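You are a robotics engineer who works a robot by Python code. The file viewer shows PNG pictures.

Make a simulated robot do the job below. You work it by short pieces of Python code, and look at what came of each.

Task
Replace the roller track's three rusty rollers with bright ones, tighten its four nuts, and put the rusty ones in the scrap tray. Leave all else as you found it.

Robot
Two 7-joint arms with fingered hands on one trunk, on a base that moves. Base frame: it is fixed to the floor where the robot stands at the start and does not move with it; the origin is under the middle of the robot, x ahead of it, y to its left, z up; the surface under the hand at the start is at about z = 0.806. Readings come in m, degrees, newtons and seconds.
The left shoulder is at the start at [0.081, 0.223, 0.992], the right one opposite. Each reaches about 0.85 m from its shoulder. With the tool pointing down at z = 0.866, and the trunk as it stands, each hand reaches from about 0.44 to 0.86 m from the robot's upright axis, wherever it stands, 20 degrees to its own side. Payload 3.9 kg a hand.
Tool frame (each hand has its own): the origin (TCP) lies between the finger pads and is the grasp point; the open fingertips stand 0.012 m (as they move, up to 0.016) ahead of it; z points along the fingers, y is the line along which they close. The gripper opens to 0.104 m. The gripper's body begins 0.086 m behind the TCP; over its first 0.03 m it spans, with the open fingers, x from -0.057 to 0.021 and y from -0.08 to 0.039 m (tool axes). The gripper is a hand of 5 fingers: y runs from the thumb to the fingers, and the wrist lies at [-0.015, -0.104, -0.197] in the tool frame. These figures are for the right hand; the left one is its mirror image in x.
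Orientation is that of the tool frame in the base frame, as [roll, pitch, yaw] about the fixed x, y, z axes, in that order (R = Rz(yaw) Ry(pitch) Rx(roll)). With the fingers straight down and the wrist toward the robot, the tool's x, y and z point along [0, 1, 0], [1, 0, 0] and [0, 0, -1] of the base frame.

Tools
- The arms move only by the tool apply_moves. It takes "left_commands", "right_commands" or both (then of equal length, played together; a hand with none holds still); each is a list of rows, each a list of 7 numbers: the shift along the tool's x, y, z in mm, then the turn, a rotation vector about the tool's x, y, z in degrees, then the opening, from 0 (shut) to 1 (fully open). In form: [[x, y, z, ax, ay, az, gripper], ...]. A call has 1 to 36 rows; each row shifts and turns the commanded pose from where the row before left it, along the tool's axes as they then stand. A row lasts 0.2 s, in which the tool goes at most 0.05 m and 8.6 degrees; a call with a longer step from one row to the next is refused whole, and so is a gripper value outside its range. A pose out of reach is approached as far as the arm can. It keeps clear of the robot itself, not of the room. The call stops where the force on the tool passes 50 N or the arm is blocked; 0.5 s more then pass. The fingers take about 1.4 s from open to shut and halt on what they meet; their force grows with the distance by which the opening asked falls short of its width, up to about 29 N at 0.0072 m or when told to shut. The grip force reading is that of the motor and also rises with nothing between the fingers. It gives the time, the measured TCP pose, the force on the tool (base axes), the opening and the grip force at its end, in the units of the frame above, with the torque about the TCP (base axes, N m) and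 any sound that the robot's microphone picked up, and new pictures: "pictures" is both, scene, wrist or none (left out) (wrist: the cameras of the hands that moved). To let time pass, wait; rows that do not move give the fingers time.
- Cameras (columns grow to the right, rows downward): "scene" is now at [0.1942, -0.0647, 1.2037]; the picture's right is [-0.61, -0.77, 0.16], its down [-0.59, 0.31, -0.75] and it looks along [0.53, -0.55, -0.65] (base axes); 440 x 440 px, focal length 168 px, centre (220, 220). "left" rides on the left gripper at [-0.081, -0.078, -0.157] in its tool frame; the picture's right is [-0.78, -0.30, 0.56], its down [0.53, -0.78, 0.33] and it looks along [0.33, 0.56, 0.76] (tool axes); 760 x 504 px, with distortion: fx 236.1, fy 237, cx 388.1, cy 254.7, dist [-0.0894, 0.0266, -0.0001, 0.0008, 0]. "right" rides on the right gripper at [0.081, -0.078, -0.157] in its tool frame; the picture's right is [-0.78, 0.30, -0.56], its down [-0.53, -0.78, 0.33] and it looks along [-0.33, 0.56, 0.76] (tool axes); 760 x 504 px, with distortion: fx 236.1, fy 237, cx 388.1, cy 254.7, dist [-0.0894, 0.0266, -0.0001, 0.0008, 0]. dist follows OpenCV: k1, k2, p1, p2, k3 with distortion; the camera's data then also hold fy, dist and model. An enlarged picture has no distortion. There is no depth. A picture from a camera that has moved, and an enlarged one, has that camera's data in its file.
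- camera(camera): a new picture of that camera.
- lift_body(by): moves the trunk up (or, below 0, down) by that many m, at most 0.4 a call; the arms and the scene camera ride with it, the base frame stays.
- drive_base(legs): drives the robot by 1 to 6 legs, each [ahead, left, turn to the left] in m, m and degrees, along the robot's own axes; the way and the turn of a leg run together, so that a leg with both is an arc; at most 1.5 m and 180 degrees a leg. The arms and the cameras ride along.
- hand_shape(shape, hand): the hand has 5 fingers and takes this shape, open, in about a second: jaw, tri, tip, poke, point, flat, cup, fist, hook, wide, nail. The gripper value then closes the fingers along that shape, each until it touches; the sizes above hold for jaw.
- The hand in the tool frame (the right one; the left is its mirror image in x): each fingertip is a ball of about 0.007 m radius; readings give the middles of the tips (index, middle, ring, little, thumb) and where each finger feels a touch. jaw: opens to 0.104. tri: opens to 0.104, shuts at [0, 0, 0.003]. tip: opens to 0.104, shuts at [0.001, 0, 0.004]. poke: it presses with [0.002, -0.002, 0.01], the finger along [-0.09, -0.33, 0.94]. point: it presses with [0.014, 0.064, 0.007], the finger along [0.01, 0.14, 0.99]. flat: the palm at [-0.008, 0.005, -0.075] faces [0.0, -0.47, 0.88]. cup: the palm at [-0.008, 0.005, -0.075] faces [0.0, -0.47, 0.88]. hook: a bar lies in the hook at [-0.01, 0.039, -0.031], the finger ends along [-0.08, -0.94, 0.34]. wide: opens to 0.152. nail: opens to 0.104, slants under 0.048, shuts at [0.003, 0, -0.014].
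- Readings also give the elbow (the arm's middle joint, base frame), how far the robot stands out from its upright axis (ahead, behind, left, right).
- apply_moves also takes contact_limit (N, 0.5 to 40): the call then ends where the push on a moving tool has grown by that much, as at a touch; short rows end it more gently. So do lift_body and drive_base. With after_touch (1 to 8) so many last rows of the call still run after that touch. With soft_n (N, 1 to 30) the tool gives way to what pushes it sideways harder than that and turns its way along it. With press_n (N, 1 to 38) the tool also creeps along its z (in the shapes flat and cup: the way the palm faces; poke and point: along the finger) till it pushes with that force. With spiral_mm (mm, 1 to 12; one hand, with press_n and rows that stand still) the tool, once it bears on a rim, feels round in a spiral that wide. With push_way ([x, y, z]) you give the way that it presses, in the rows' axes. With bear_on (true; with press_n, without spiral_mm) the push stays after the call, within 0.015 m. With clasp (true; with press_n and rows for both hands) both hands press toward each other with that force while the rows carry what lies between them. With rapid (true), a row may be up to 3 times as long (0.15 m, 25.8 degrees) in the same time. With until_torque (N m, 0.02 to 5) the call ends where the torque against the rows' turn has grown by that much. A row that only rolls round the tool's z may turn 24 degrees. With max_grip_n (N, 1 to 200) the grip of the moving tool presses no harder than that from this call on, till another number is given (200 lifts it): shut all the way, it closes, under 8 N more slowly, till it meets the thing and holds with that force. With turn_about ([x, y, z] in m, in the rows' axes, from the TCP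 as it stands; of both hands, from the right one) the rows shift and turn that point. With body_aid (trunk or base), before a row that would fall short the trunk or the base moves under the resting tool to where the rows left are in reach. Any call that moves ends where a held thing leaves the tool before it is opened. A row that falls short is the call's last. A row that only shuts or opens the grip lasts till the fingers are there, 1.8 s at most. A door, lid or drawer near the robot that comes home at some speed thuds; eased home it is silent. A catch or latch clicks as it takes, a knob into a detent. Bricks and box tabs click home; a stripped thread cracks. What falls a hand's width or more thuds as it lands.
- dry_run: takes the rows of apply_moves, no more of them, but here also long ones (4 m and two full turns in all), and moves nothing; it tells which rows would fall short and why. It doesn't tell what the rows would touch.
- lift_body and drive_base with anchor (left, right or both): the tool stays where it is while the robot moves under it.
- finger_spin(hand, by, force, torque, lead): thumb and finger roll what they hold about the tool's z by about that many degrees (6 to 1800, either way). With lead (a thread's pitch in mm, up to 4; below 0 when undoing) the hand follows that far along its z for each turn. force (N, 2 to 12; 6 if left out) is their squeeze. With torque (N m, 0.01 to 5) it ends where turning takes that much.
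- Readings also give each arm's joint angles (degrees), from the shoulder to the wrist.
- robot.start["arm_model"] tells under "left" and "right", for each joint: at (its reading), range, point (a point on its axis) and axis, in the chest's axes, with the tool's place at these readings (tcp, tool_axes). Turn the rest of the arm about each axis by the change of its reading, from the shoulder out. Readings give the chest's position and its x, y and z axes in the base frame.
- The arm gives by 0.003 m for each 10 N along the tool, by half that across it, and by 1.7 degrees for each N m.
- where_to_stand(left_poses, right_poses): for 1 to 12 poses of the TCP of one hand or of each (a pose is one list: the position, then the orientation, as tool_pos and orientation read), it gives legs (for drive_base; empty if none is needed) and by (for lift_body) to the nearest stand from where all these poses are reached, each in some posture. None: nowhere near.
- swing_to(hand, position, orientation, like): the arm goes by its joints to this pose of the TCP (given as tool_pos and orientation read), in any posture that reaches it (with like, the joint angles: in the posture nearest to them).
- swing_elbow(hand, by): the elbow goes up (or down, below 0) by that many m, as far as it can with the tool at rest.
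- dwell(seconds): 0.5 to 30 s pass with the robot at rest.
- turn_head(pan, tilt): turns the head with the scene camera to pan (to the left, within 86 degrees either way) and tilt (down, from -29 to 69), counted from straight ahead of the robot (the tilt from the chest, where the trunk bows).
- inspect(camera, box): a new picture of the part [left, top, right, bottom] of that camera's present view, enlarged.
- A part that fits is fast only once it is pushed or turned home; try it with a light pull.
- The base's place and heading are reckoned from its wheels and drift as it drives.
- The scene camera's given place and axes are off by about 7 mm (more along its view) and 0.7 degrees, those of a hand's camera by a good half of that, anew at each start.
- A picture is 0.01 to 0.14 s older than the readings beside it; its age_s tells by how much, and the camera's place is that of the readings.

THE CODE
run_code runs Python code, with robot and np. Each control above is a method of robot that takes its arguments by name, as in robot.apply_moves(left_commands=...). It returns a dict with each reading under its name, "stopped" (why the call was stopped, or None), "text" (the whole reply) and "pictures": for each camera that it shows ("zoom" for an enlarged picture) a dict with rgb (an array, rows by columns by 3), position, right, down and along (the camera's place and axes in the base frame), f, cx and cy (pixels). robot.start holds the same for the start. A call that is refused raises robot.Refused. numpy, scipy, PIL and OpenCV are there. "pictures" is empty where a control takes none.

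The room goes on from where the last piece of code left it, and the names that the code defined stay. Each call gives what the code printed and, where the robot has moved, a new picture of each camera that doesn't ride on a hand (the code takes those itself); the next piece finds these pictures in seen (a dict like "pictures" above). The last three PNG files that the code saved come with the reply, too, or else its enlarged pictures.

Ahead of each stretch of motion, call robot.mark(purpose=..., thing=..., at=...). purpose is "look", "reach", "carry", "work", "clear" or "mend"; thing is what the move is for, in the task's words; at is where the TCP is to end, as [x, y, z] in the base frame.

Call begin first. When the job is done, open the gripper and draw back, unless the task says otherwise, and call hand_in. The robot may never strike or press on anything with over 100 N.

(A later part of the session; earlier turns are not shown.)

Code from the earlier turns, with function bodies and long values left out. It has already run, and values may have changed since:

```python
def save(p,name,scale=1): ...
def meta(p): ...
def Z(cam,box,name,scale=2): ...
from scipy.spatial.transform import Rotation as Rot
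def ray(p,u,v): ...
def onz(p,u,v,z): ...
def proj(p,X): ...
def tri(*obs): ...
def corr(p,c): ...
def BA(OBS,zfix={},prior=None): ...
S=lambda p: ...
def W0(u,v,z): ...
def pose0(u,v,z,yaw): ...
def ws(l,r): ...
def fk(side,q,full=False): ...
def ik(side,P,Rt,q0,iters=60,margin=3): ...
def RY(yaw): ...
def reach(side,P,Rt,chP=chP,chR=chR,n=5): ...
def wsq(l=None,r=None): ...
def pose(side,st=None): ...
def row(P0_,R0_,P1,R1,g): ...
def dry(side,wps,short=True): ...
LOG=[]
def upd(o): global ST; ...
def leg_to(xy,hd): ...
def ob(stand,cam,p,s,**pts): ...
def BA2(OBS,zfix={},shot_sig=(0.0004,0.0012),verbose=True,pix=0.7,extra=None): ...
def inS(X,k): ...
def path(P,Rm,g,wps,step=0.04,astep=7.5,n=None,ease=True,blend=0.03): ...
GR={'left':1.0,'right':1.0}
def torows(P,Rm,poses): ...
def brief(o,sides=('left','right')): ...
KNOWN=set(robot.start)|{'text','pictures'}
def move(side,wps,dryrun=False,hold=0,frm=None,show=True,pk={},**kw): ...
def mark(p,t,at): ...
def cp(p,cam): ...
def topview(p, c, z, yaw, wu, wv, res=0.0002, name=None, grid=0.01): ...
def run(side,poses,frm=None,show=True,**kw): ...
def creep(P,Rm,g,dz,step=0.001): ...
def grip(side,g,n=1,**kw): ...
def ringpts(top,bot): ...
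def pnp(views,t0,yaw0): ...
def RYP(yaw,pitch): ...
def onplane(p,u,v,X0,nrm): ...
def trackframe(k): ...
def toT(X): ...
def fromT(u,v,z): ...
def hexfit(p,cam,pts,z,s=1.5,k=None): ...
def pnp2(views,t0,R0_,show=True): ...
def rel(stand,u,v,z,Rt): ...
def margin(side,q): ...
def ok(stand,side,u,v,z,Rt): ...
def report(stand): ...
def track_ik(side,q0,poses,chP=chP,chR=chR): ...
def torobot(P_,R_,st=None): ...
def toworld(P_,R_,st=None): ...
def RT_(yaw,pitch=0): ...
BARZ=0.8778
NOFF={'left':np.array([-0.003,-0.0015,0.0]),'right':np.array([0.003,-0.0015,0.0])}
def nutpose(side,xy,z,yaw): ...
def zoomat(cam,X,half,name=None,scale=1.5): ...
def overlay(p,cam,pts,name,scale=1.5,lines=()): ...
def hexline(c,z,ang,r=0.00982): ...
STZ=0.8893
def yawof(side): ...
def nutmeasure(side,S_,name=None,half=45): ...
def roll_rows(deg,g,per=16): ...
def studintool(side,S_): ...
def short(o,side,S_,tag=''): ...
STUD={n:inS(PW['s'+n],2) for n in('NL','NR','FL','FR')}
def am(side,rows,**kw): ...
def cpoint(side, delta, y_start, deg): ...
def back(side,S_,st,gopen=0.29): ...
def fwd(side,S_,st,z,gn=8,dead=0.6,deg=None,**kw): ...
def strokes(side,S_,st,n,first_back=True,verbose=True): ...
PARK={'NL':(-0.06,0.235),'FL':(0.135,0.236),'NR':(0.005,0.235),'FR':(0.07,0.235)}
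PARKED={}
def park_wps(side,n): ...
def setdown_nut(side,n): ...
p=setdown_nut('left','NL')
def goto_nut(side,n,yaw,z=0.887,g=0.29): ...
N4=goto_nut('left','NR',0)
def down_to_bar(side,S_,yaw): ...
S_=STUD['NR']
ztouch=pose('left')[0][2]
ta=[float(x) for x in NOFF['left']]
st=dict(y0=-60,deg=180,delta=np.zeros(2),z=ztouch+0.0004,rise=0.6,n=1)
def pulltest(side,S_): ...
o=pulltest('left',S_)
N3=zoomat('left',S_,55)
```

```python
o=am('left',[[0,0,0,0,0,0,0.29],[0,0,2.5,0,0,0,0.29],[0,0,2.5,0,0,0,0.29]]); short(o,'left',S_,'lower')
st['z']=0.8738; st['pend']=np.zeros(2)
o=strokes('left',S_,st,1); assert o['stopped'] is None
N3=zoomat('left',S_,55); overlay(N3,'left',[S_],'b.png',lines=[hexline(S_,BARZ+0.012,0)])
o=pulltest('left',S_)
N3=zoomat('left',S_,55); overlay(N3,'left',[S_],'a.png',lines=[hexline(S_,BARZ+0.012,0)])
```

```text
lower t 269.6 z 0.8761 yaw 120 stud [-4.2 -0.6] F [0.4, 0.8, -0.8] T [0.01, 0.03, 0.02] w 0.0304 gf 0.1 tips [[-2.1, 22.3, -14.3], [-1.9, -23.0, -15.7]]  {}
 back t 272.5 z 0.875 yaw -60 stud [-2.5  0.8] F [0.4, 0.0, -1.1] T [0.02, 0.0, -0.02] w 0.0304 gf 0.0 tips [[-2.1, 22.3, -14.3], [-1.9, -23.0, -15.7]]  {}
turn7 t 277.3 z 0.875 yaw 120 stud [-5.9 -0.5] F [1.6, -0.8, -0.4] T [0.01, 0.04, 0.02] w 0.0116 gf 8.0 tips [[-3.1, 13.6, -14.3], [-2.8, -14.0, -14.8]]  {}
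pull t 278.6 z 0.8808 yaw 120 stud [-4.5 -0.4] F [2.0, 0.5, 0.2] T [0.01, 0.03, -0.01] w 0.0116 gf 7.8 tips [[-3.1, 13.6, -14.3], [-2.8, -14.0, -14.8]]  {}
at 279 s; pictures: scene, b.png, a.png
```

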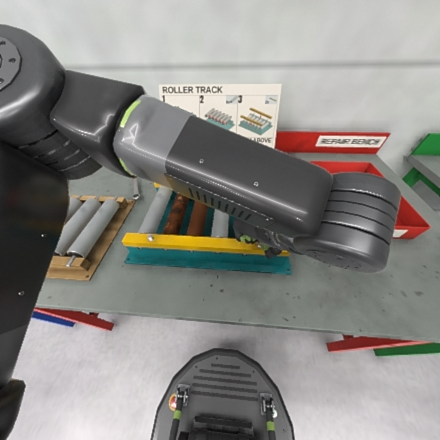

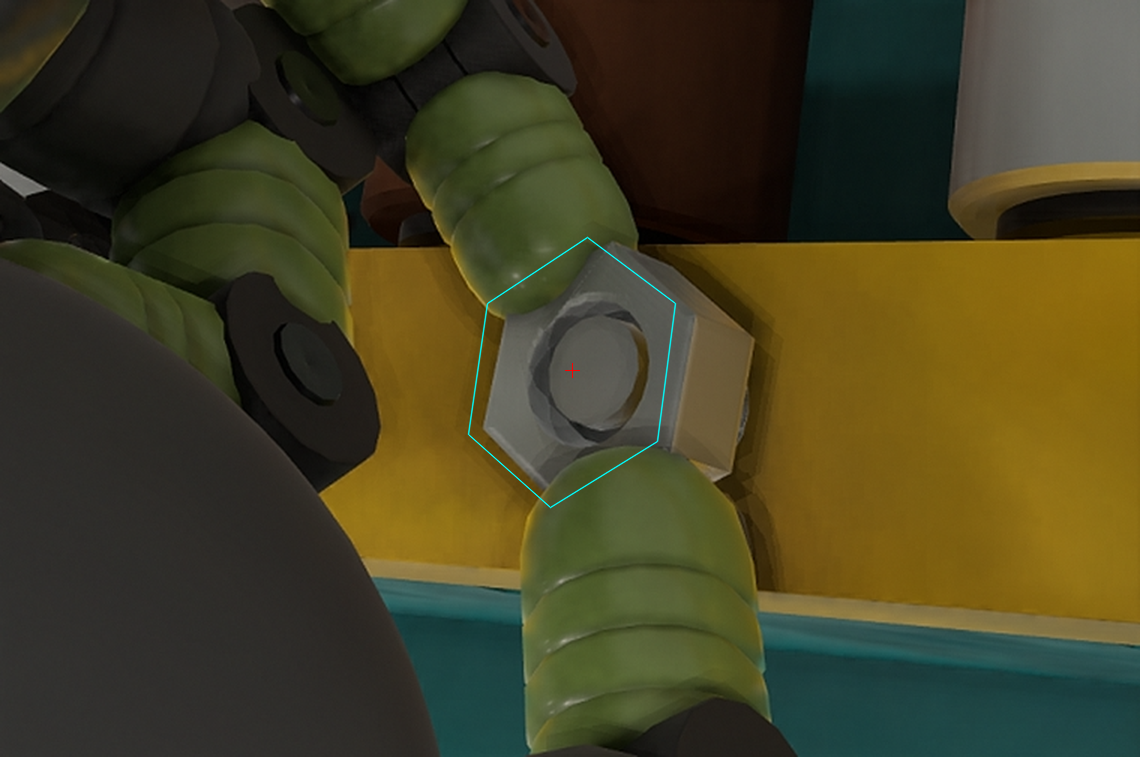

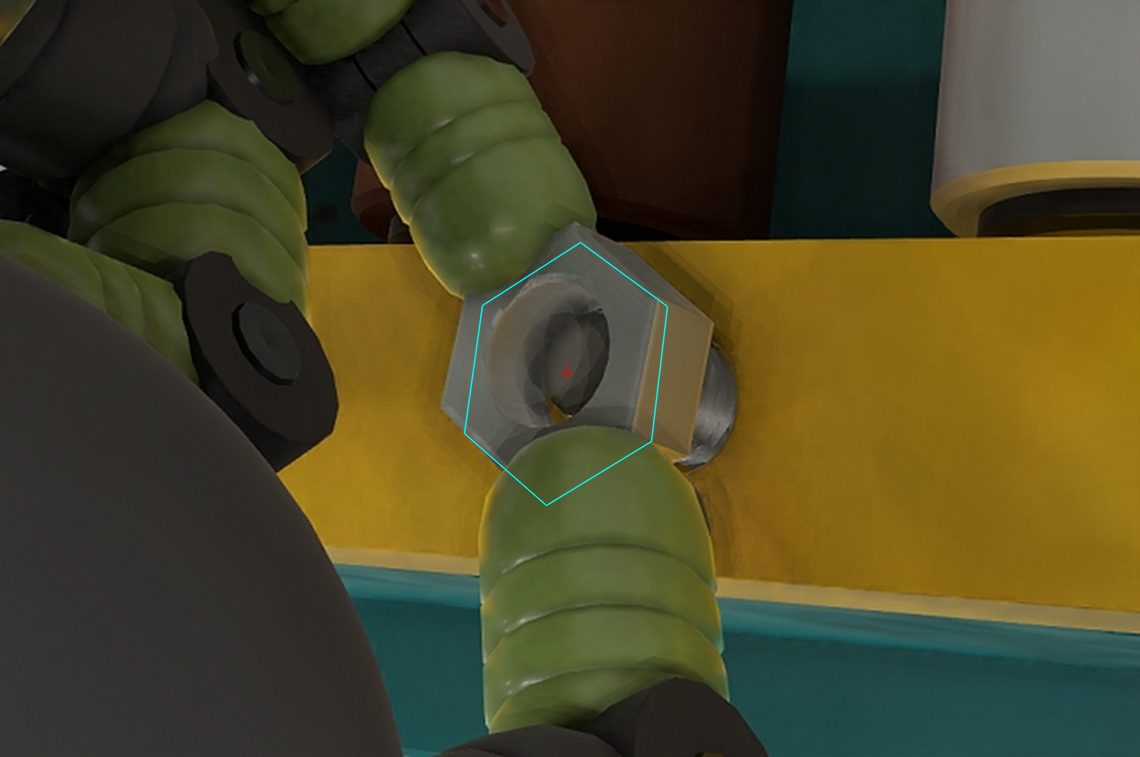

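```python
def carry_park(side,n):
    wps,Pk,Rk=park_wps(side,n); mark('carry','nut',Pk-[0,0,0.008]); P,Rm=pose(side); wps[-1]=(Pk-[0,0,0.001],Rk,0)
    poses=[(P+[0,0,0.004],Rm,0),(P+[0,0,0.011],Rm,0)]+path(P+[0,0,0.011],Rm,0,wps,step=0.035,blend=0.02)
    o=run(side,poses,show=False); short(o,side,fromT(*PARK[n],0),'carry'); assert o['stopped'] is None
    return setdown_nut(side,n)
p=carry_park('left','NR'); save(p,'b.png',1.5)
print(dry('left',[(pose('left')[0]+[0,0,0.12],pose('left')[1])]+[nutpose('left',STUD['FR'],z,y) for z,y in[(0.91,0),(0.87,0),(0.87,60),(0.87,120),(0.87,150),(0.87,60),(0.87,-10)]])[:300])
N5=goto_nut('left','FR',0)
```

```text
carry t 283.5 z 0.8028 yaw 90 stud [-2.4 -0.6] F [0.4, 0.7, -0.2] T [-0.03, -0.05, -0.01] w 0.0115 gf 8.6 tips [[-3.1, 13.6, -14.3], [-2.8, -14.0, -14.8]]  {}
down t 285.8 z 0.7935 yaw 90 stud [-2.8 -0.7] F [-0.6, -0.7, 0.8] T [-0.01, -0.01, -0.02] w 0.0115 gf 8.1 tips [[-3.4, 12.8, -13.8], [-2.0, -14.4, -15.4]] stopped in row 9 (left hand): the force on the tool changed by as much as was asked; the commanded pose now lies on the row's line, as far along as the tool got {}
every row is in reach
left fingertips at the last pose, as now bent (base frame): [[0.566, -0.73, 0.885], [0.585, -0.707, 0.919], [0.601, -0.709, 0.927], [0.612, -0.712, 0.935], [0.58, -0.686, 0.886]]
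over t 292.0 z 0.8877 yaw -0 stud [-3.9 -0.2] F [0.0, 0.0, 0.2] T [-0.02, 0.02, -0.01] w 0.0299 gf 0.0 tips [[-1.9, 21.7, -14.0], [-2.2, -23.3, -14.3]]  {}
at 292 s; pictures: scene, b.png, a.png
```

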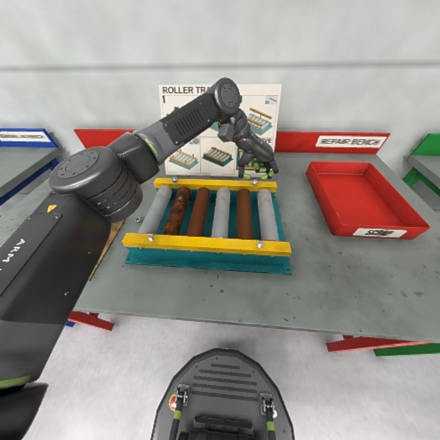

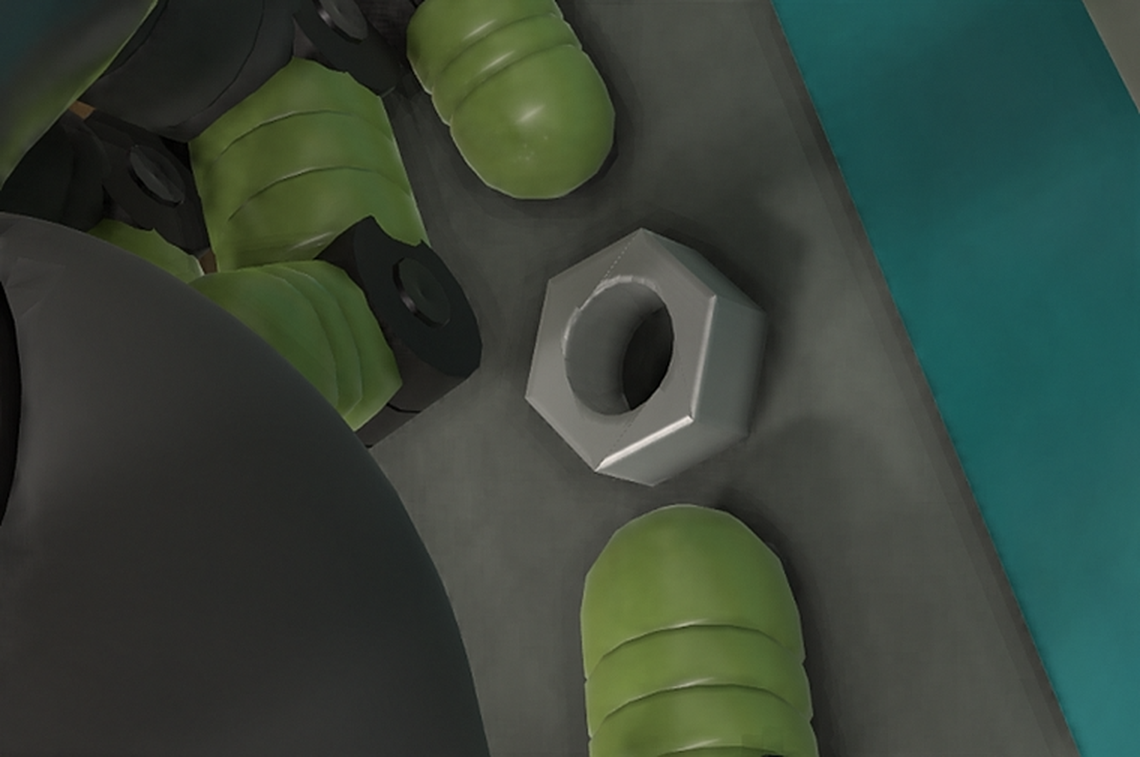

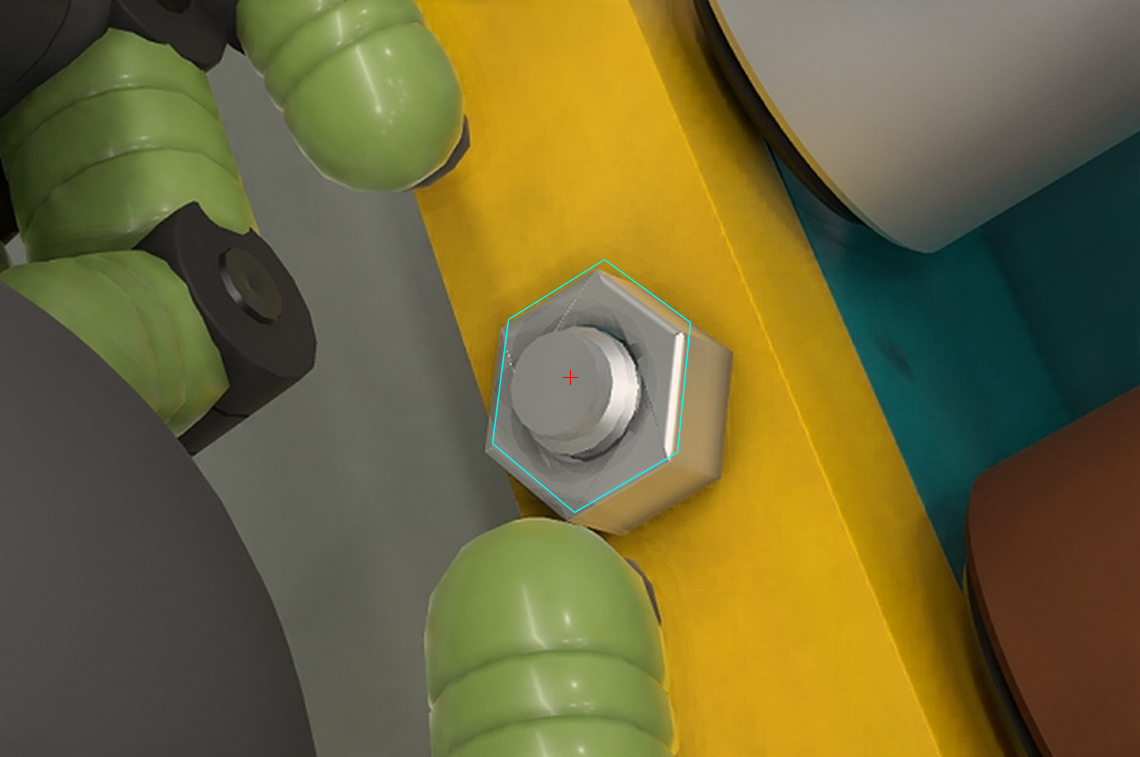

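```python
ob(2,'left',N5,1.5,sFR=(561,386))
S_=(STUD['FR']+onz(cp(N5,'left'),561/1.5,386/1.5,STZ))/2
o=down_to_bar('left',S_,0); ztouch=pose('left')[0][2]
mark('work','nut',pose('left')[0])
st=dict(y0=0,deg=120,delta=np.zeros(2),z=min(ztouch,0.8722)+0.0003,rise=0.55,n=0)
o=strokes('left',S_,st,10,first_back=False,verbose=False); assert o['stopped'] is None
o=pulltest('left',S_)
N3=zoomat('left',S_,55); overlay(N3,'left',[S_],'a.png',lines=[hexline(S_,BARZ+0.012,0)])
```

```text
touch t 294.3 z 0.8719 yaw -0 stud [-1.5 -0.4] F [0.4, -0.4, 2.1] T [-0.05, 0.0, 0.01] w 0.0279 gf 0.0 tips [[-2.2, 21.6, -13.6], [-1.9, -22.1, -16.5]] stopped in row 9 (left hand): the force on the tool changed by as much as was asked; the commanded pose now lies on the row's line, as far along as the tool got {}
turn1 t 297.4 z 0.8723 yaw 120 stud [-3.5 -0.4] F [3.0, -1.4, 3.1] T [0.03, 0.01, 0.0] w 0.013 gf 7.8 tips [[-4.5, 13.1, -13.1], [-2.9, -14.2, -14.8]]  {}
turn2 t 303.6 z 0.8737 yaw 120 stud [-5.1 -1. ] F [-2.9, 3.4, 1.0] T [-0.04, -0.11, -0.01] w 0.0112 gf 7.8 tips [[-3.0, 12.7, -12.8], [-1.2, -15.2, -14.6]]  {}
turn3 t 310.4 z 0.873 yaw 120 stud [-3.7 -0.5] F [-2.3, 2.3, 0.7] T [-0.04, -0.05, -0.04] w 0.012 gf 7.4 tips [[-3.1, 12.4, -13.7], [-1.3, -15.2, -14.8]]  {}
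turn4 t 316.9 z 0.875 yaw 120 stud [-3.6 -1.1] F [0.9, 2.1, 1.5] T [-0.02, -0.02, 0.0] w 0.0126 gf 8.0 tips [[-2.8, 12.4, -12.7], [-3.0, -14.4, -15.8]]  {}
turn5 t 323.7 z 0.8731 yaw 120 stud [-4.8  0. ] F [-2.5, -1.1, -0.1] T [-0.05, -0.06, -0.02] w 0.0107 gf 7.7 tips [[-3.4, 11.8, -13.0], [-2.9, -15.3, -14.8]]  {}
turn6 t 330.4 z 0.8716 yaw 120 stud [-4.1 -0.7] F [-4.8, -1.5, -0.1] T [0.02, -0.04, -0.04] w 0.0118 gf 8.0 tips [[-2.7, 11.4, -14.1], [-2.1, -15.0, -15.4]]  {}
turn7 t 341.9 z 0.8735 yaw 120 stud [-8.1  4.4] F [7.6, 3.6, -0.2] T [-0.08, 0.04, 0.04] w 0.0149 gf 8.0 tips [[-2.4, 15.4, -14.3], [-2.6, -13.4, -17.3]]  {}
turn8 t 349.6 z 0.8748 yaw 120 stud [-3.   0.5] F [4.9, -3.8, 1.0] T [0.04, 0.02, -0.02] w 0.012 gf 8.0 tips [[-3.3, 13.2, -13.4], [-2.9, -15.6, -16.1]]  {}
turn9 t 356.2 z 0.8751 yaw 120 stud [-3.6 -0.4] F [-0.7, 0.1, 0.4] T [-0.02, -0.04, -0.03] w 0.011 gf 8.3 tips [[-3.4, 12.2, -13.0], [-3.0, -13.6, -14.7]]  {}
turn10 t 363.4 z 0.8734 yaw 120 stud [-3.2 -1.2] F [-2.6, 0.2, 0.6] T [-0.01, -0.03, -0.01] w 0.0122 gf 8.0 tips [[-3.2, 11.8, -13.5], [-3.4, -14.6, -15.2]]  {}
pull t 364.6 z 0.8779 yaw 120 stud [-2.6 -0.1] F [1.0, 1.1, -0.7] T [-0.01, 0.0, -0.01] w 0.0121 gf 8.2 tips [[-3.2, 11.8, -13.5], [-3.4, -14.6, -15.2]]  {}
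at 365 s; pictures: scene, a.png
```

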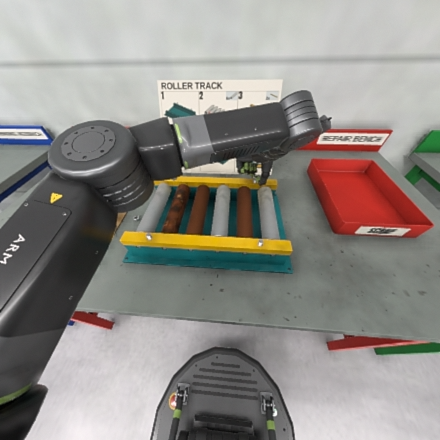

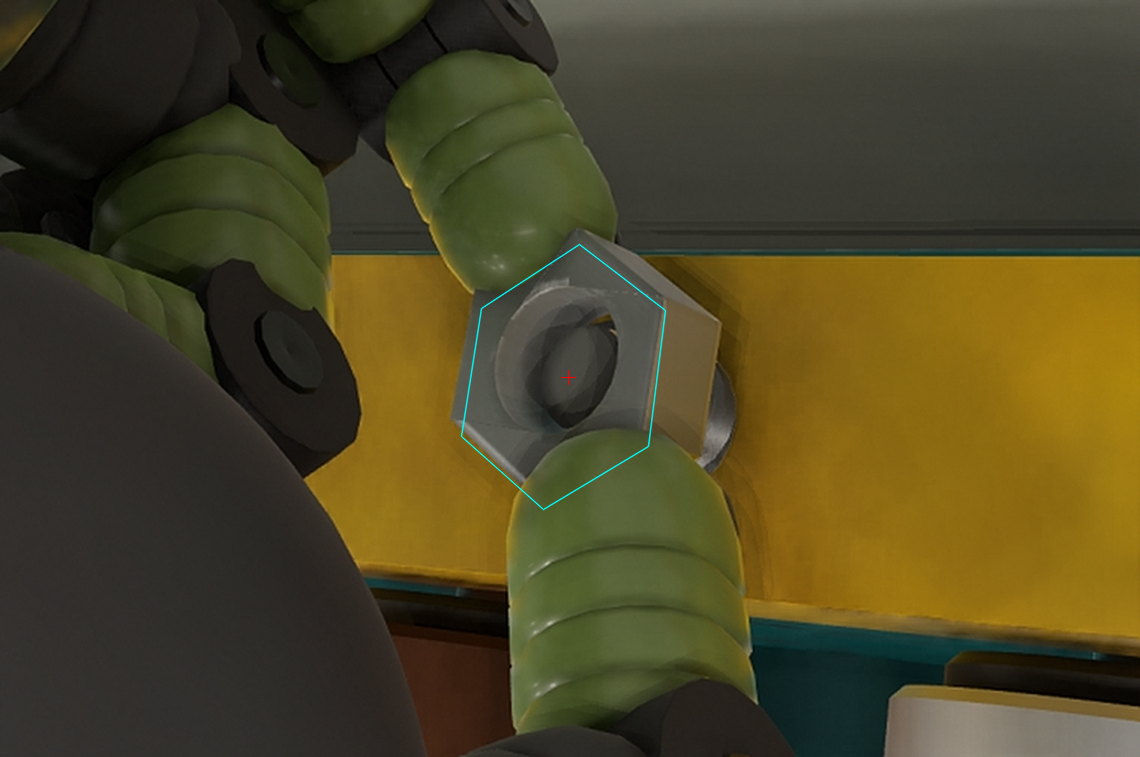

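```python
for l in LOG[-12:-4]: print(l['clock'],l['left_tool_pos'],l['left_orientation'],l['left_joint angles'],l['chest position'],{k:v for k,v in l.items() if k not in KNOWN and 'touch' not in k and 'mean' not in k})
p=carry_park('left','FR'); save(p,'b.png',1.5)
print(dry('left',[(pose('left')[0]+[0,0,0.12],pose('left')[1])]+[nutpose('left',STUD['FL'],z,y) for z,y in[(0.91,0),(0.87,0),(0.87,60),(0.87,120),(0.87,180)]])[:300])
N6=goto_nut('left','FL',0)
```

```text
323.7 [0.5722, -0.7026, 0.8731] [179.8, 0.2, 112.4] [118.2, -4.2, -94.0, 64.5, 67.1, -95.9, 96.1] [0.0021, -0.5692, 0.9951] {"left joints allow a turn about the tool's z of": [140.0, -30.0]}
326.9 [0.576, -0.7074, 0.8738] [179.6, -0.1, -7.9] [105.8, 2.9, -70.9, 44.7, 105.2, -79.2, -49.2] [0.0022, -0.569, 0.9993] {"left joints allow a turn about the tool's z of": [10.0, -150.0]}
330.4 [0.5731, -0.703, 0.8716] [179.5, 0.6, 112.4] [118.8, -4.0, -95.2, 65.1, 67.9, -94.8, 97.0] [0.001, -0.569, 0.9969] {"left joints allow a turn about the tool's z of": [140.0, -30.0]}
334.3 [0.5897, -0.7052, 0.8718] [179.4, -0.4, -6.2] [106.9, 3.0, -71.4, 43.7, 105.4, -78.5, -48.9] [0.0073, -0.5703, 0.9958] {"left joints allow a turn about the tool's z of": [10.0, -150.0]}
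341.9 [0.5669, -0.7012, 0.8735] [-179.8, 0.2, 112.3] [118.0, -3.5, -93.0, 66.5, 66.8, -97.0, 96.9] [0.0025, -0.5696, 0.9972] {"left joints allow a turn about the tool's z of": [140.0, -30.0]}
346.1 [0.5698, -0.7059, 0.8747] [179.7, -0.2, -7.8] [105.8, 4.2, -70.8, 48.5, 104.6, -78.7, -46.6] [0.0019, -0.5688, 0.9971] {"left joints allow a turn about the tool's z of": [20.0, -150.0]}
349.6 [0.5724, -0.7044, 0.8748] [179.7, 0.5, 112.2] [118.8, -4.3, -94.6, 64.7, 68.0, -95.3, 96.6] [0.0025, -0.5706, 0.9965] {"left joints allow a turn about the tool's z of": [140.0, -30.0]}
352.9 [0.5746, -0.71, 0.8747] [179.4, 0.2, -7.9] [105.8, 2.7, -70.8, 44.9, 105.3, -79.2, -48.8] [0.0021, -0.5685, 0.9988] {"left joints allow a turn about the tool's z of": [10.0, -150.0]}
carry t 369.3 z 0.8032 yaw 90 stud [-4.  -1.4] F [0.2, 0.5, 0.9] T [-0.04, 0.03, 0.01] w 0.0121 gf 8.2 tips [[-3.2, 11.8, -13.5], [-2.7, -14.3, -14.8]]  {}
down t 371.7 z 0.7926 yaw 90 stud [-3.1 -1. ] F [-0.7, -0.2, 1.7] T [-0.01, -0.02, 0.02] w 0.0115 gf 8.1 tips [[-3.1, 12.7, -12.8], [-1.4, -14.4, -15.5]] stopped in row 10 (left hand): the force on the tool changed by as much as was asked; the commanded pose now lies on the row's line, as far along as the tool got {}
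every row is in reach
left fingertips at the last pose, as now bent (base frame): [[0.61, -0.437, 0.884], [0.595, -0.464, 0.918], [0.579, -0.465, 0.926], [0.568, -0.464, 0.933], [0.603, -0.484, 0.885]]
over t 377.2 z 0.8868 yaw -0 stud [-1.7 -1.1] F [-1.0, 0.1, -0.2] T [0.01, 0.01, 0.02] w 0.031 gf 0.1 tips [[-2.1, 22.9, -14.6], [-2.5, -23.8, -15.8]]  {}
at 377 s; pictures: scene, b.png, a.png
```

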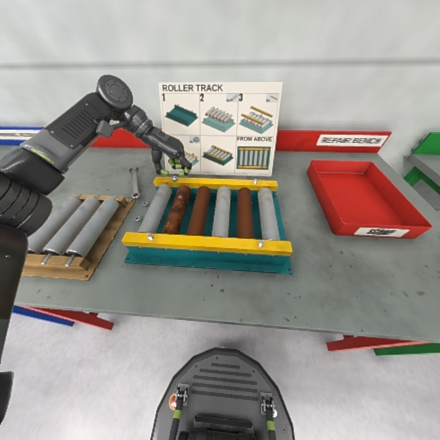

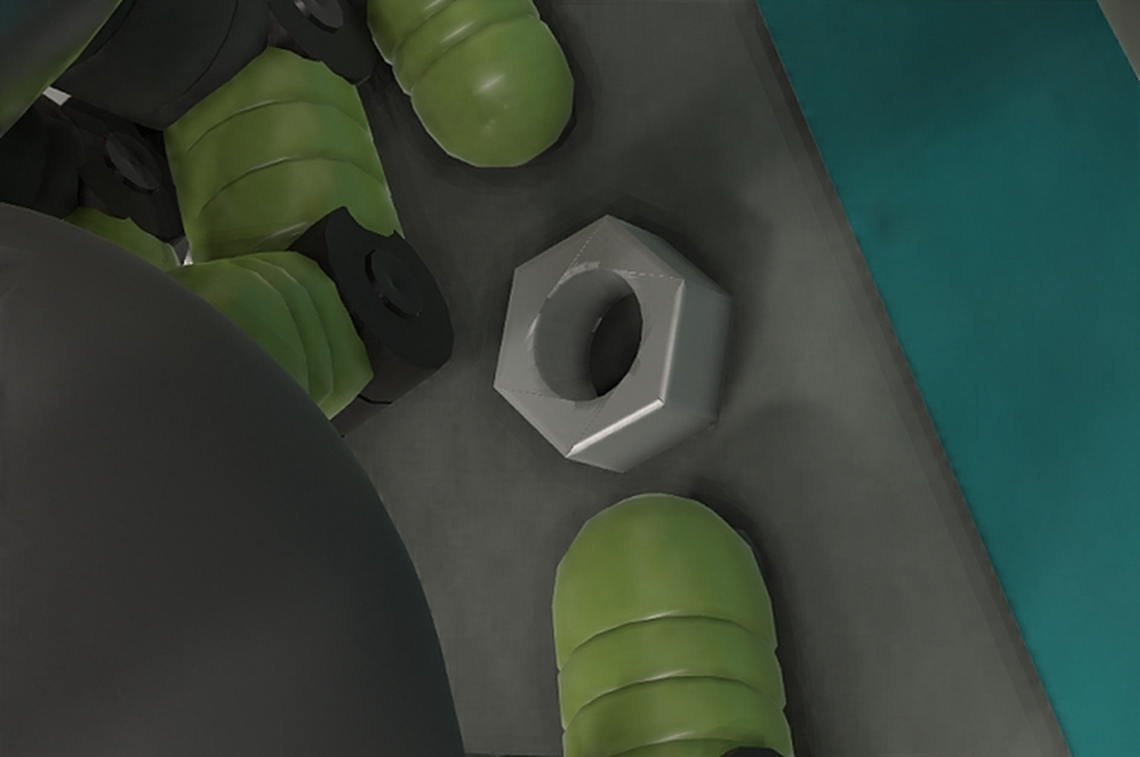

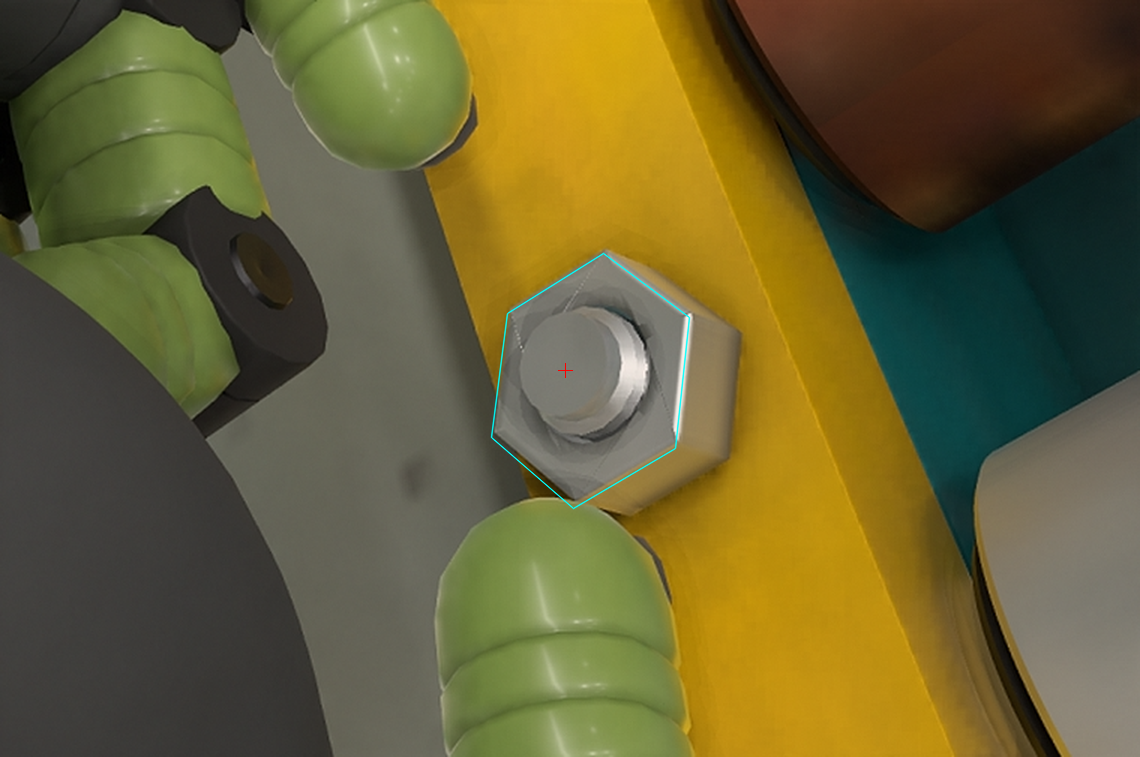

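```python
def fwd(side,S_,st,z,gn=8,dead=0.8,deg=None,**kw):
    d=studintool(side,S_)-NOFF[side][:2]*1000-st.get('bias',np.zeros(2))
    d=np.zeros(2) if np.abs(d).max()>5 else np.clip(np.where(np.abs(d)>dead,0.5*d,0),-1.2,1.2)
    dz=(pose(side)[0][2]-z)*1000; dz=float(np.clip(dz*0.6,-1.2,1.2))
    c=cpoint(side,st['delta'],st['y0'],st['deg'])
    o=am(side,[[d[0],d[1],dz,0,0,0,0.2],[0,0,0,0,0,0,0.0]]+roll_rows(deg or st['deg'],0.0),max_grip_n=gn,turn_about=[float(x) for x in c],**kw)
    F=np.array(o[side+'_contact_force'][:2])
    st['pend']=np.clip(F*0.00012,-0.0006,0.0006) if np.linalg.norm(F)>1.5 else np.zeros(2)
    return o
ob(2,'left',N6,1.5,sFL=(570,366))
S_=(STUD['FL']+onz(cp(N6,'left'),570/1.5,366/1.5,STZ))/2
o=down_to_bar('left',S_,0); ztouch=pose('left')[0][2]
mark('work','nut',pose('left')[0])
st=dict(y0=0,deg=120,delta=np.zeros(2),z=min(ztouch,0.8722)+0.0003,rise=0.55,n=0)
o=strokes('left',S_,st,10,first_back=False,verbose=False); assert o['stopped'] is None
o=pulltest('left',S_)
N3=zoomat('left',S_,55); overlay(N3,'left',[S_],'a.png',lines=[hexline(S_,BARZ+0.012,0)])
```

```text
touch t 379.6 z 0.8715 yaw -0 stud [-5.2  0.6] F [0.4, 0.3, 1.2] T [0.01, 0.03, 0.03] w 0.0273 gf 0.1 tips [[-1.4, 21.3, -13.9], [-1.7, -21.2, -15.6]] stopped in row 10 (left hand): the force on the tool changed by as much as was asked; the commanded pose now lies on the row's line, as far along as the tool got {}
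turn1 t 382.6 z 0.873 yaw 120 stud [-3.1 -1.4] F [-1.4, 4.0, 2.0] T [-0.05, 0.0, -0.06] w 0.0136 gf 7.7 tips [[-2.7, 13.5, -14.5], [-2.3, -13.6, -16.7]]  {}
turn2 t 394.6 z 0.874 yaw 120 stud [-4.4 -0.6] F [-3.0, 3.6, 3.7] T [-0.06, 0.03, -0.05] w 0.0163 gf 7.9 tips [[-2.6, 14.4, -15.5], [-0.6, -15.3, -15.8]]  {}
turn3 t 402.7 z 0.8725 yaw 120 stud [-4.  -0.7] F [0.5, -1.8, 1.1] T [0.01, -0.03, 0.02] w 0.013 gf 8.1 tips [[-3.5, 13.4, -13.8], [-2.3, -14.8, -15.2]]  {}
turn4 t 417.9 z 0.8721 yaw 120 stud [-3.6 -1. ] F [-1.9, 1.0, 0.5] T [-0.01, -0.09, -0.04] w 0.0157 gf 8.4 tips [[-2.6, 15.4, -15.1], [-1.9, -13.7, -15.8]]  {}
turn5 t 433.2 z 0.8734 yaw 120 stud [-4.3 -0.2] F [-2.8, -0.8, 1.9] T [0.0, -0.02, -0.04] w 0.0168 gf 7.6 tips [[-3.2, 15.7, -14.2], [-2.2, -14.0, -16.0]]  {}
turn6 t 439.8 z 0.874 yaw 120 stud [-3.1 -0.7] F [2.2, 2.0, 1.2] T [-0.03, 0.04, -0.01] w 0.0122 gf 7.9 tips [[-3.5, 12.7, -13.6], [-2.8, -15.0, -15.0]]  {}
turn7 t 446.1 z 0.8745 yaw 120 stud [-4.2 -2.3] F [2.1, -2.4, 2.3] T [0.04, 0.01, -0.02] w 0.0112 gf 8.7 tips [[-2.5, 13.2, -13.5], [-3.3, -14.5, -14.5]]  {}
turn8 t 453.0 z 0.8747 yaw 120 stud [-4.3 -1.5] F [2.4, -3.2, 0.5] T [0.06, 0.0, -0.01] w 0.0118 gf 7.9 tips [[-3.0, 13.0, -14.1], [-3.5, -13.5, -15.0]]  {}
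turn9 t 460.6 z 0.8753 yaw 120 stud [-3.8 -0.9] F [1.9, -1.3, 0.3] T [0.04, 0.05, 0.02] w 0.0108 gf 8.6 tips [[-3.2, 11.8, -12.9], [-3.3, -15.3, -15.7]]  {}
turn10 t 467.2 z 0.875 yaw 120 stud [-3.6 -2.1] F [-0.2, -1.2, 0.4] T [-0.01, 0.0, -0.01] w 0.0113 gf 8.1 tips [[-2.6, 13.6, -12.6], [-4.2, -13.9, -14.1]]  {}
pull t 468.3 z 0.8776 yaw 120 stud [-4.5 -1.3] F [-0.3, 0.1, -0.9] T [0.0, 0.02, 0.02] w 0.0113 gf 7.9 tips [[-2.6, 13.6, -12.6], [-3.2, -13.6, -15.8]]  {}
at 468 s; pictures: scene, a.png
```

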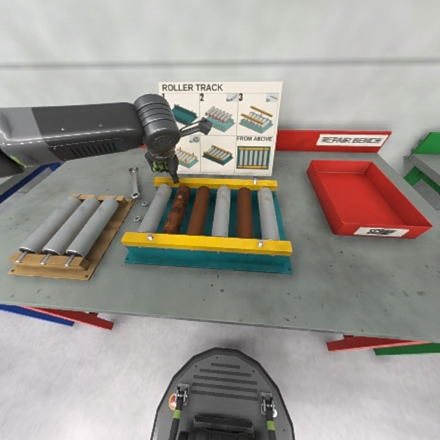

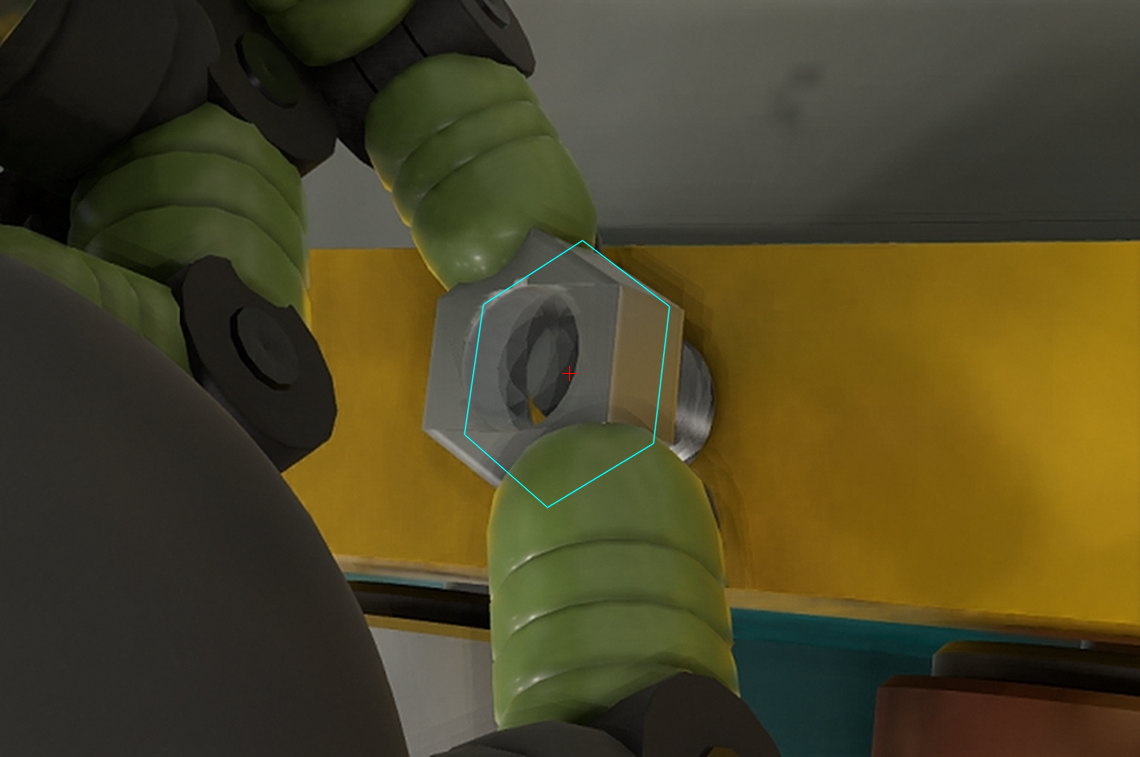

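```python
for l in LOG[-18:-10]: print(l['clock'],l['left_tool_pos'],l['left_orientation'],l['left_joint angles'],l['left_contact_force'],{k:v for k,v in l.items() if k not in KNOWN and 'touch' not in k and 'mean' not in k})
p=carry_park('left','FL'); save(p,'b.png',1.5)
S5=Z('scene',[115,160,300,285],'c.png',2.4)
for side in('left','right'):
    P,Rm=pose(side)
    print(side,dry(side,[(np.r_[P[:2],0.95],Rm)]+[(fromT(u,0,z),RT_(90)) for u,z in[(-0.11,0.95),(-0.11,0.873),(-0.11,0.92),(-0.195,0.92),(-0.195,0.812),(-0.195,0.93),(0.11,0.93),(0.11,0.873),(0.11,0.92),(0.195,0.92),(0.195,0.812)]])[:700])
```

```text
394.6 [0.6052, -0.4579, 0.874] [179.8, 0.1, 111.9] [118.8, 35.5, -94.3, 93.9, 64.3, -90.9, 86.4] [-3.0, 3.6, 3.7] {"left joints allow a turn about the tool's z of": [150.0, -100.0]}
398.6 [0.6104, -0.4631, 0.8737] [179.9, -0.4, -7.9] [107.1, 32.9, -75.4, 56.3, 116.3, -88.1, -64.0] [-0.6, -0.3, 0.3] {"left joints allow a turn about the tool's z of": [30.0, -210.0]}
402.7 [0.6054, -0.4583, 0.8725] [179.8, 0.1, 112.1] [119.8, 35.4, -96.0, 93.9, 65.1, -90.1, 87.3] [0.5, -1.8, 1.1] {"left joints allow a turn about the tool's z of": [150.0, -100.0]}
405.7 [0.6224, -0.4637, 0.8718] [179.5, -0.8, -5.8] [107.7, 33.3, -76.3, 56.2, 116.9, -86.1, -63.3] [37.5, -3.7, -0.9] {"left joints allow a turn about the tool's z of": [30.0, -210.0]}
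417.9 [0.6059, -0.4585, 0.8721] [-179.9, 0.1, 112.0] [121.3, 35.4, -97.8, 94.0, 66.4, -88.9, 87.4] [-1.9, 1.0, 0.5] {"left joints allow a turn about the tool's z of": [160.0, -100.0]}
420.8 [0.6221, -0.4633, 0.8718] [179.8, -0.9, -5.9] [108.4, 33.4, -77.8, 56.3, 117.6, -85.6, -63.4] [37.7, -3.3, -2.2] {"left joints allow a turn about the tool's z of": [30.0, -210.0]}
433.2 [0.6048, -0.4582, 0.8734] [179.8, 0.0, 112.3] [121.8, 35.0, -99.1, 93.8, 66.8, -88.5, 88.1] [-2.8, -0.8, 1.9] {"left joints allow a turn about the tool's z of": [160.0, -100.0]}
436.1 [0.6083, -0.4622, 0.8718] [-179.9, -0.1, -7.8] [108.6, 33.3, -79.6, 56.5, 119.4, -86.4, -64.7] [0.2, -0.2, -0.2] {"left joints allow a turn about the tool's z of": [30.0, -210.0]}
carry t 471.3 z 0.8024 yaw 90 stud [-1.3 -1.6] F [0.8, 0.3, 0.0] T [-0.01, 0.01, -0.03] w 0.0118 gf 7.8 tips [[-3.9, 12.1, -14.1], [-2.0, -14.0, -15.4]]  {}
down t 473.8 z 0.7929 yaw 90 stud [-1.7 -1.7] F [0.5, 0.1, 0.5] T [0.01, -0.01, 0.0] w 0.0112 gf 8.3 tips [[-3.0, 11.9, -14.3], [-3.1, -15.1, -14.4]] stopped in row 10 (left hand): the force on the tool changed by as much as was asked; the commanded pose now lies on the row's line, as far along as the tool got {}
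left left hand would fall short: row 6, 7 (row 6: joint 4 at its end (1 is at the shoulder); short by 0.097 m and 0.0 degrees; another posture of the arm reaches the last pose; with body_aid the robot looks for a place from which the rows are in reach)
left fingertips at the last pose, as now bent (base frame): [[0.693, -0.601, 0.826], [0.671, -0.587, 0.86], [0.67, -0.57, 0.868], [0.671, -0.559, 0.874], [0.649, -0.595, 0.828]]
right every row is in reach
right fingertips at the last pose, as now bent (base frame): [[0.731, -0.597, 0.811], [0.73, -0.614, 0.81], [0.728, -0.631, 0.814], [0.724, -0.645, 0.833], [0.615, -0.587, 0.812]]
at 475 s; pictures: scene, b.png, c.png
```

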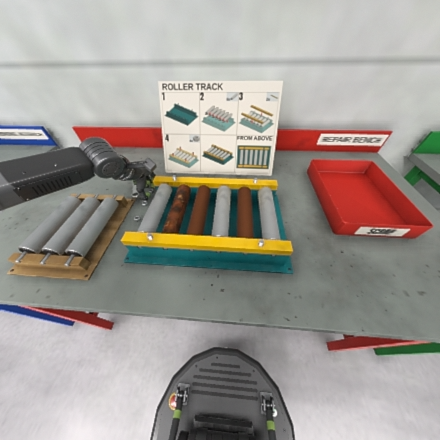

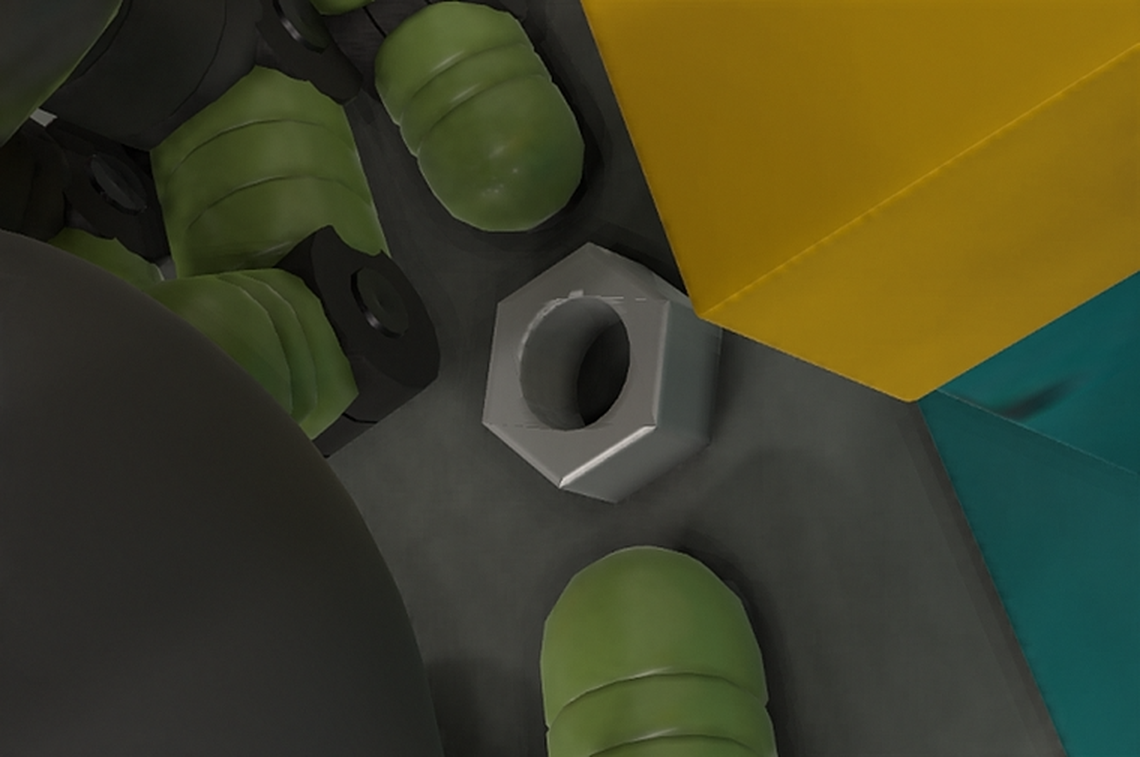

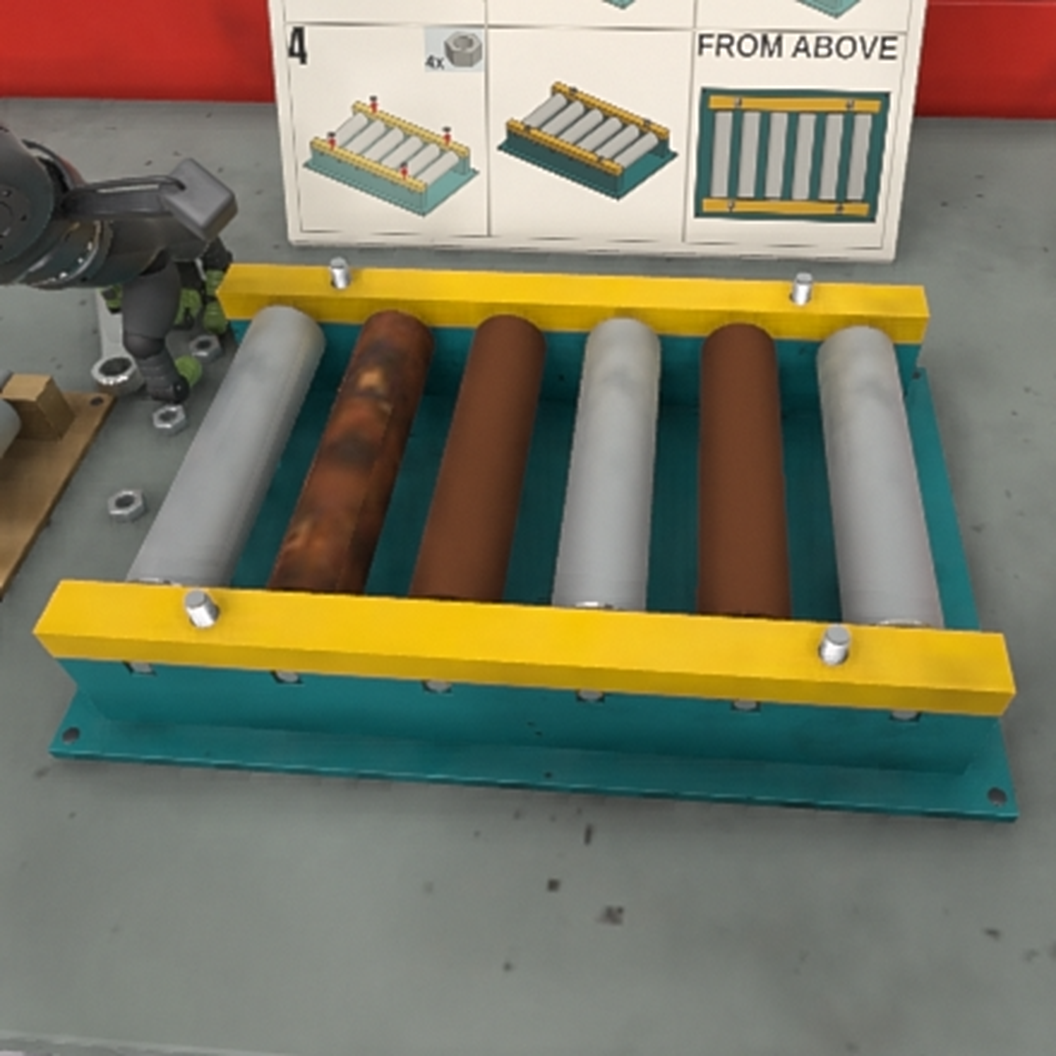

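```python
def move2(wl,wr,dryrun=False,pk={},**kw):
    pl=path(*pose('left'),GR['left'],wl,**pk); pr=path(*pose('right'),GR['right'],wr,**pk); n=max(len(pl),len(pr))
    pl=path(*pose('left'),GR['left'],wl,n=n,**pk); pr=path(*pose('right'),GR['right'],wr,n=n,**pk)
    a=dict(left_commands=torows(*pose('left'),pl),right_commands=torows(*pose('right'),pr))
    if dryrun: t_=robot.dry_run(**a)['text']; print(n,t_[:400]); return t_.startswith('every row')
    kw.setdefault('pictures','none'); o=upd(robot.apply_moves(**a,**kw)); GR['left']=pl[-1][2]; GR['right']=pr[-1][2]
    for s,p_ in(('left',pl),('right',pr)):
        P,Rm=pose(s); print(s,'T',toT(P),'err',((P-p_[-1][0])*1000).round(1),Rot.from_matrix(Rm@p_[-1][1].T).as_rotvec(degrees=True).round(1),'F',o[s+'_contact_force'],'w',o[s+'_grip_width'],'gf',o[s+'_grip_force'],'q',o[s+'_joint angles'])
    print('t',o['clock'],o['stopped']); return o
P,Rm=pose('left'); Pr_,Rr_=pose('right')
wl=[(np.r_[P[:2],0.91],Rm,0.3),(fromT(-0.05,0.325,0.95),RT_(0),0.45)]
wr=[(fromT(-0.11,-0.08,0.96),RT_(90),0.5),(fromT(-0.11,0,0.915),RT_(90),0.42)]
mark('reach','bar',fromT(-0.11,0,0.8755))
o=upd(robot.hand_shape(shape='tri',hand='right')); print(o['right_fingertips'])
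assert move2(wl,wr,dryrun=True)
o=move2(wl,wr); assert o['stopped'] is None
R8=robot.camera(camera='right')['pictures']['right']; save(R8,'a.png',1.5)
L9=robot.camera(camera='left')['pictures']['left']; save(L9,'b.png',1.5)
```

```text
[[0.0084, 0.0578, 0.0026], [-0.0092, 0.0584, 0.0035], [-0.0249, -0.0068, -0.0532], [-0.0368, -0.0087, -0.0575], [0.0, -0.0598, 0.0022]]
17 right hand would fall short: row 12, 13, 14, 15, 16, 17 (row 12: joint 2 at its end (1 is at the shoulder); short by 0.009 m and 0.0 degrees; another posture of the arm reaches the last pose; with body_aid the robot looks for a place from which the rows are in reach)
left fingertips at the last pose, as now bent (base frame): [[0.47, -0.257, 0.966], [0.485, -0.239, 1.008], [0.501, -0.239, 1.015], 
Traceback (most recent call last):
  File "code72", line 16, in <module>
    assert move2(wl,wr,dryrun=True)
           ~~~~~^^^^^^^^^^^^^^^^^^^
AssertionError
at 476 s; pictures: scene
```

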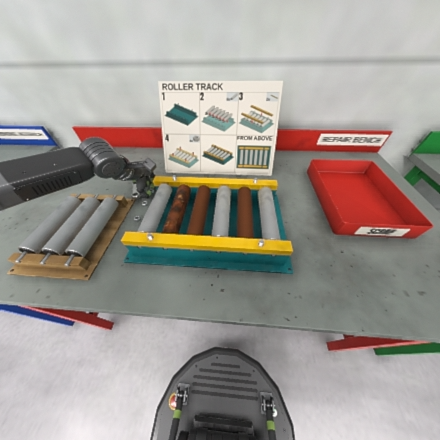

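```python
for via in[(-0.03,-0.3,0.97),(0.0,-0.2,0.96),(0.05,-0.2,0.95),(-0.08,-0.3,0.93)]:
    wr=[(fromT(*via),RT_(90),0.6),(fromT(-0.11,0,0.94),RT_(90),0.42),(fromT(-0.11,0,0.915),RT_(90),0.42)]
    ext=[(fromT(u,0,z),RT_(90),0.4) for u,z in[(-0.11,0.875),(-0.11,0.92),(-0.195,0.92),(-0.195,0.815)]]
    print(via); move('right',wr+ext,dryrun=True,pk=dict(blend=0.06))
```

```text
(-0.03, -0.3, 0.97)
22 rows: right hand would fall short: row 12, 13, 14, 15, 19, 21 (row 12: joint 2 at its end (1 is at the shoulder); short by 0.027 m and 0.0 degrees; another posture of the arm reaches the last pose; with body_aid the robot looks for a place from which the rows are in reach)
right fingertips at the last pose, as now bent (base frame): [[0.345, -0.542, 0.813], [0.344, -0.559, 0.812], [0.277, -0.566, 0.869], [0.273, -0.578, 0.876], [0.227, -0.534, 0.814]]
(0.0, -0.2, 0.96)
22 rows: right hand would fall short: row 12, 13, 14, 15, 21 (row 12: joint 2 at its end (1 is at the shoulder); short by 0.039 m and 0.0 degrees; another posture of the arm reaches the last pose; with body_aid the robot looks for a place from which the rows are in reach)
right fingertips at the last pose, as now bent (base frame): [[0.345, -0.542, 0.813], [0.344, -0.559, 0.812], [0.277, -0.566, 0.869], [0.273, -0.578, 0.876], [0.227, -0.534, 0.814]]
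(0.05, -0.2, 0.95)
24 rows: right hand would fall short: row 13, 14, 15, 16, 17 (row 13: joint 2 at its end (1 is at the shoulder); short by 0.039 m and 0.0 degrees; another posture of the arm reaches the last pose; with body_aid the robot looks for a place from which the rows are in reach)
right fingertips at the last pose, as now bent (base frame): [[0.345, -0.543, 0.813], [0.344, -0.559, 0.812], [0.277, -0.566, 0.869], [0.273, -0.578, 0.876], [0.227, -0.535, 0.814]]
(-0.08, -0.3, 0.93)
21 rows: right hand would fall short: row 11, 12, 13, 14, 17, 18, 20 (row 11: joint 2 at its end (1 is at the shoulder); short by 0.014 m and 0.0 degrees; another posture of the arm reaches the last pose; with body_aid the robot looks for a place from which the rows are in reach)
right fingertips at the last pose, as now bent (base frame): [[0.345, -0.543, 0.813], [0.344, -0.56, 0.812], [0.276, -0.567, 0.869], [0.273, -0.578, 0.876], [0.227, -0.535, 0.814]]
at 476 s; pictures: scene
```

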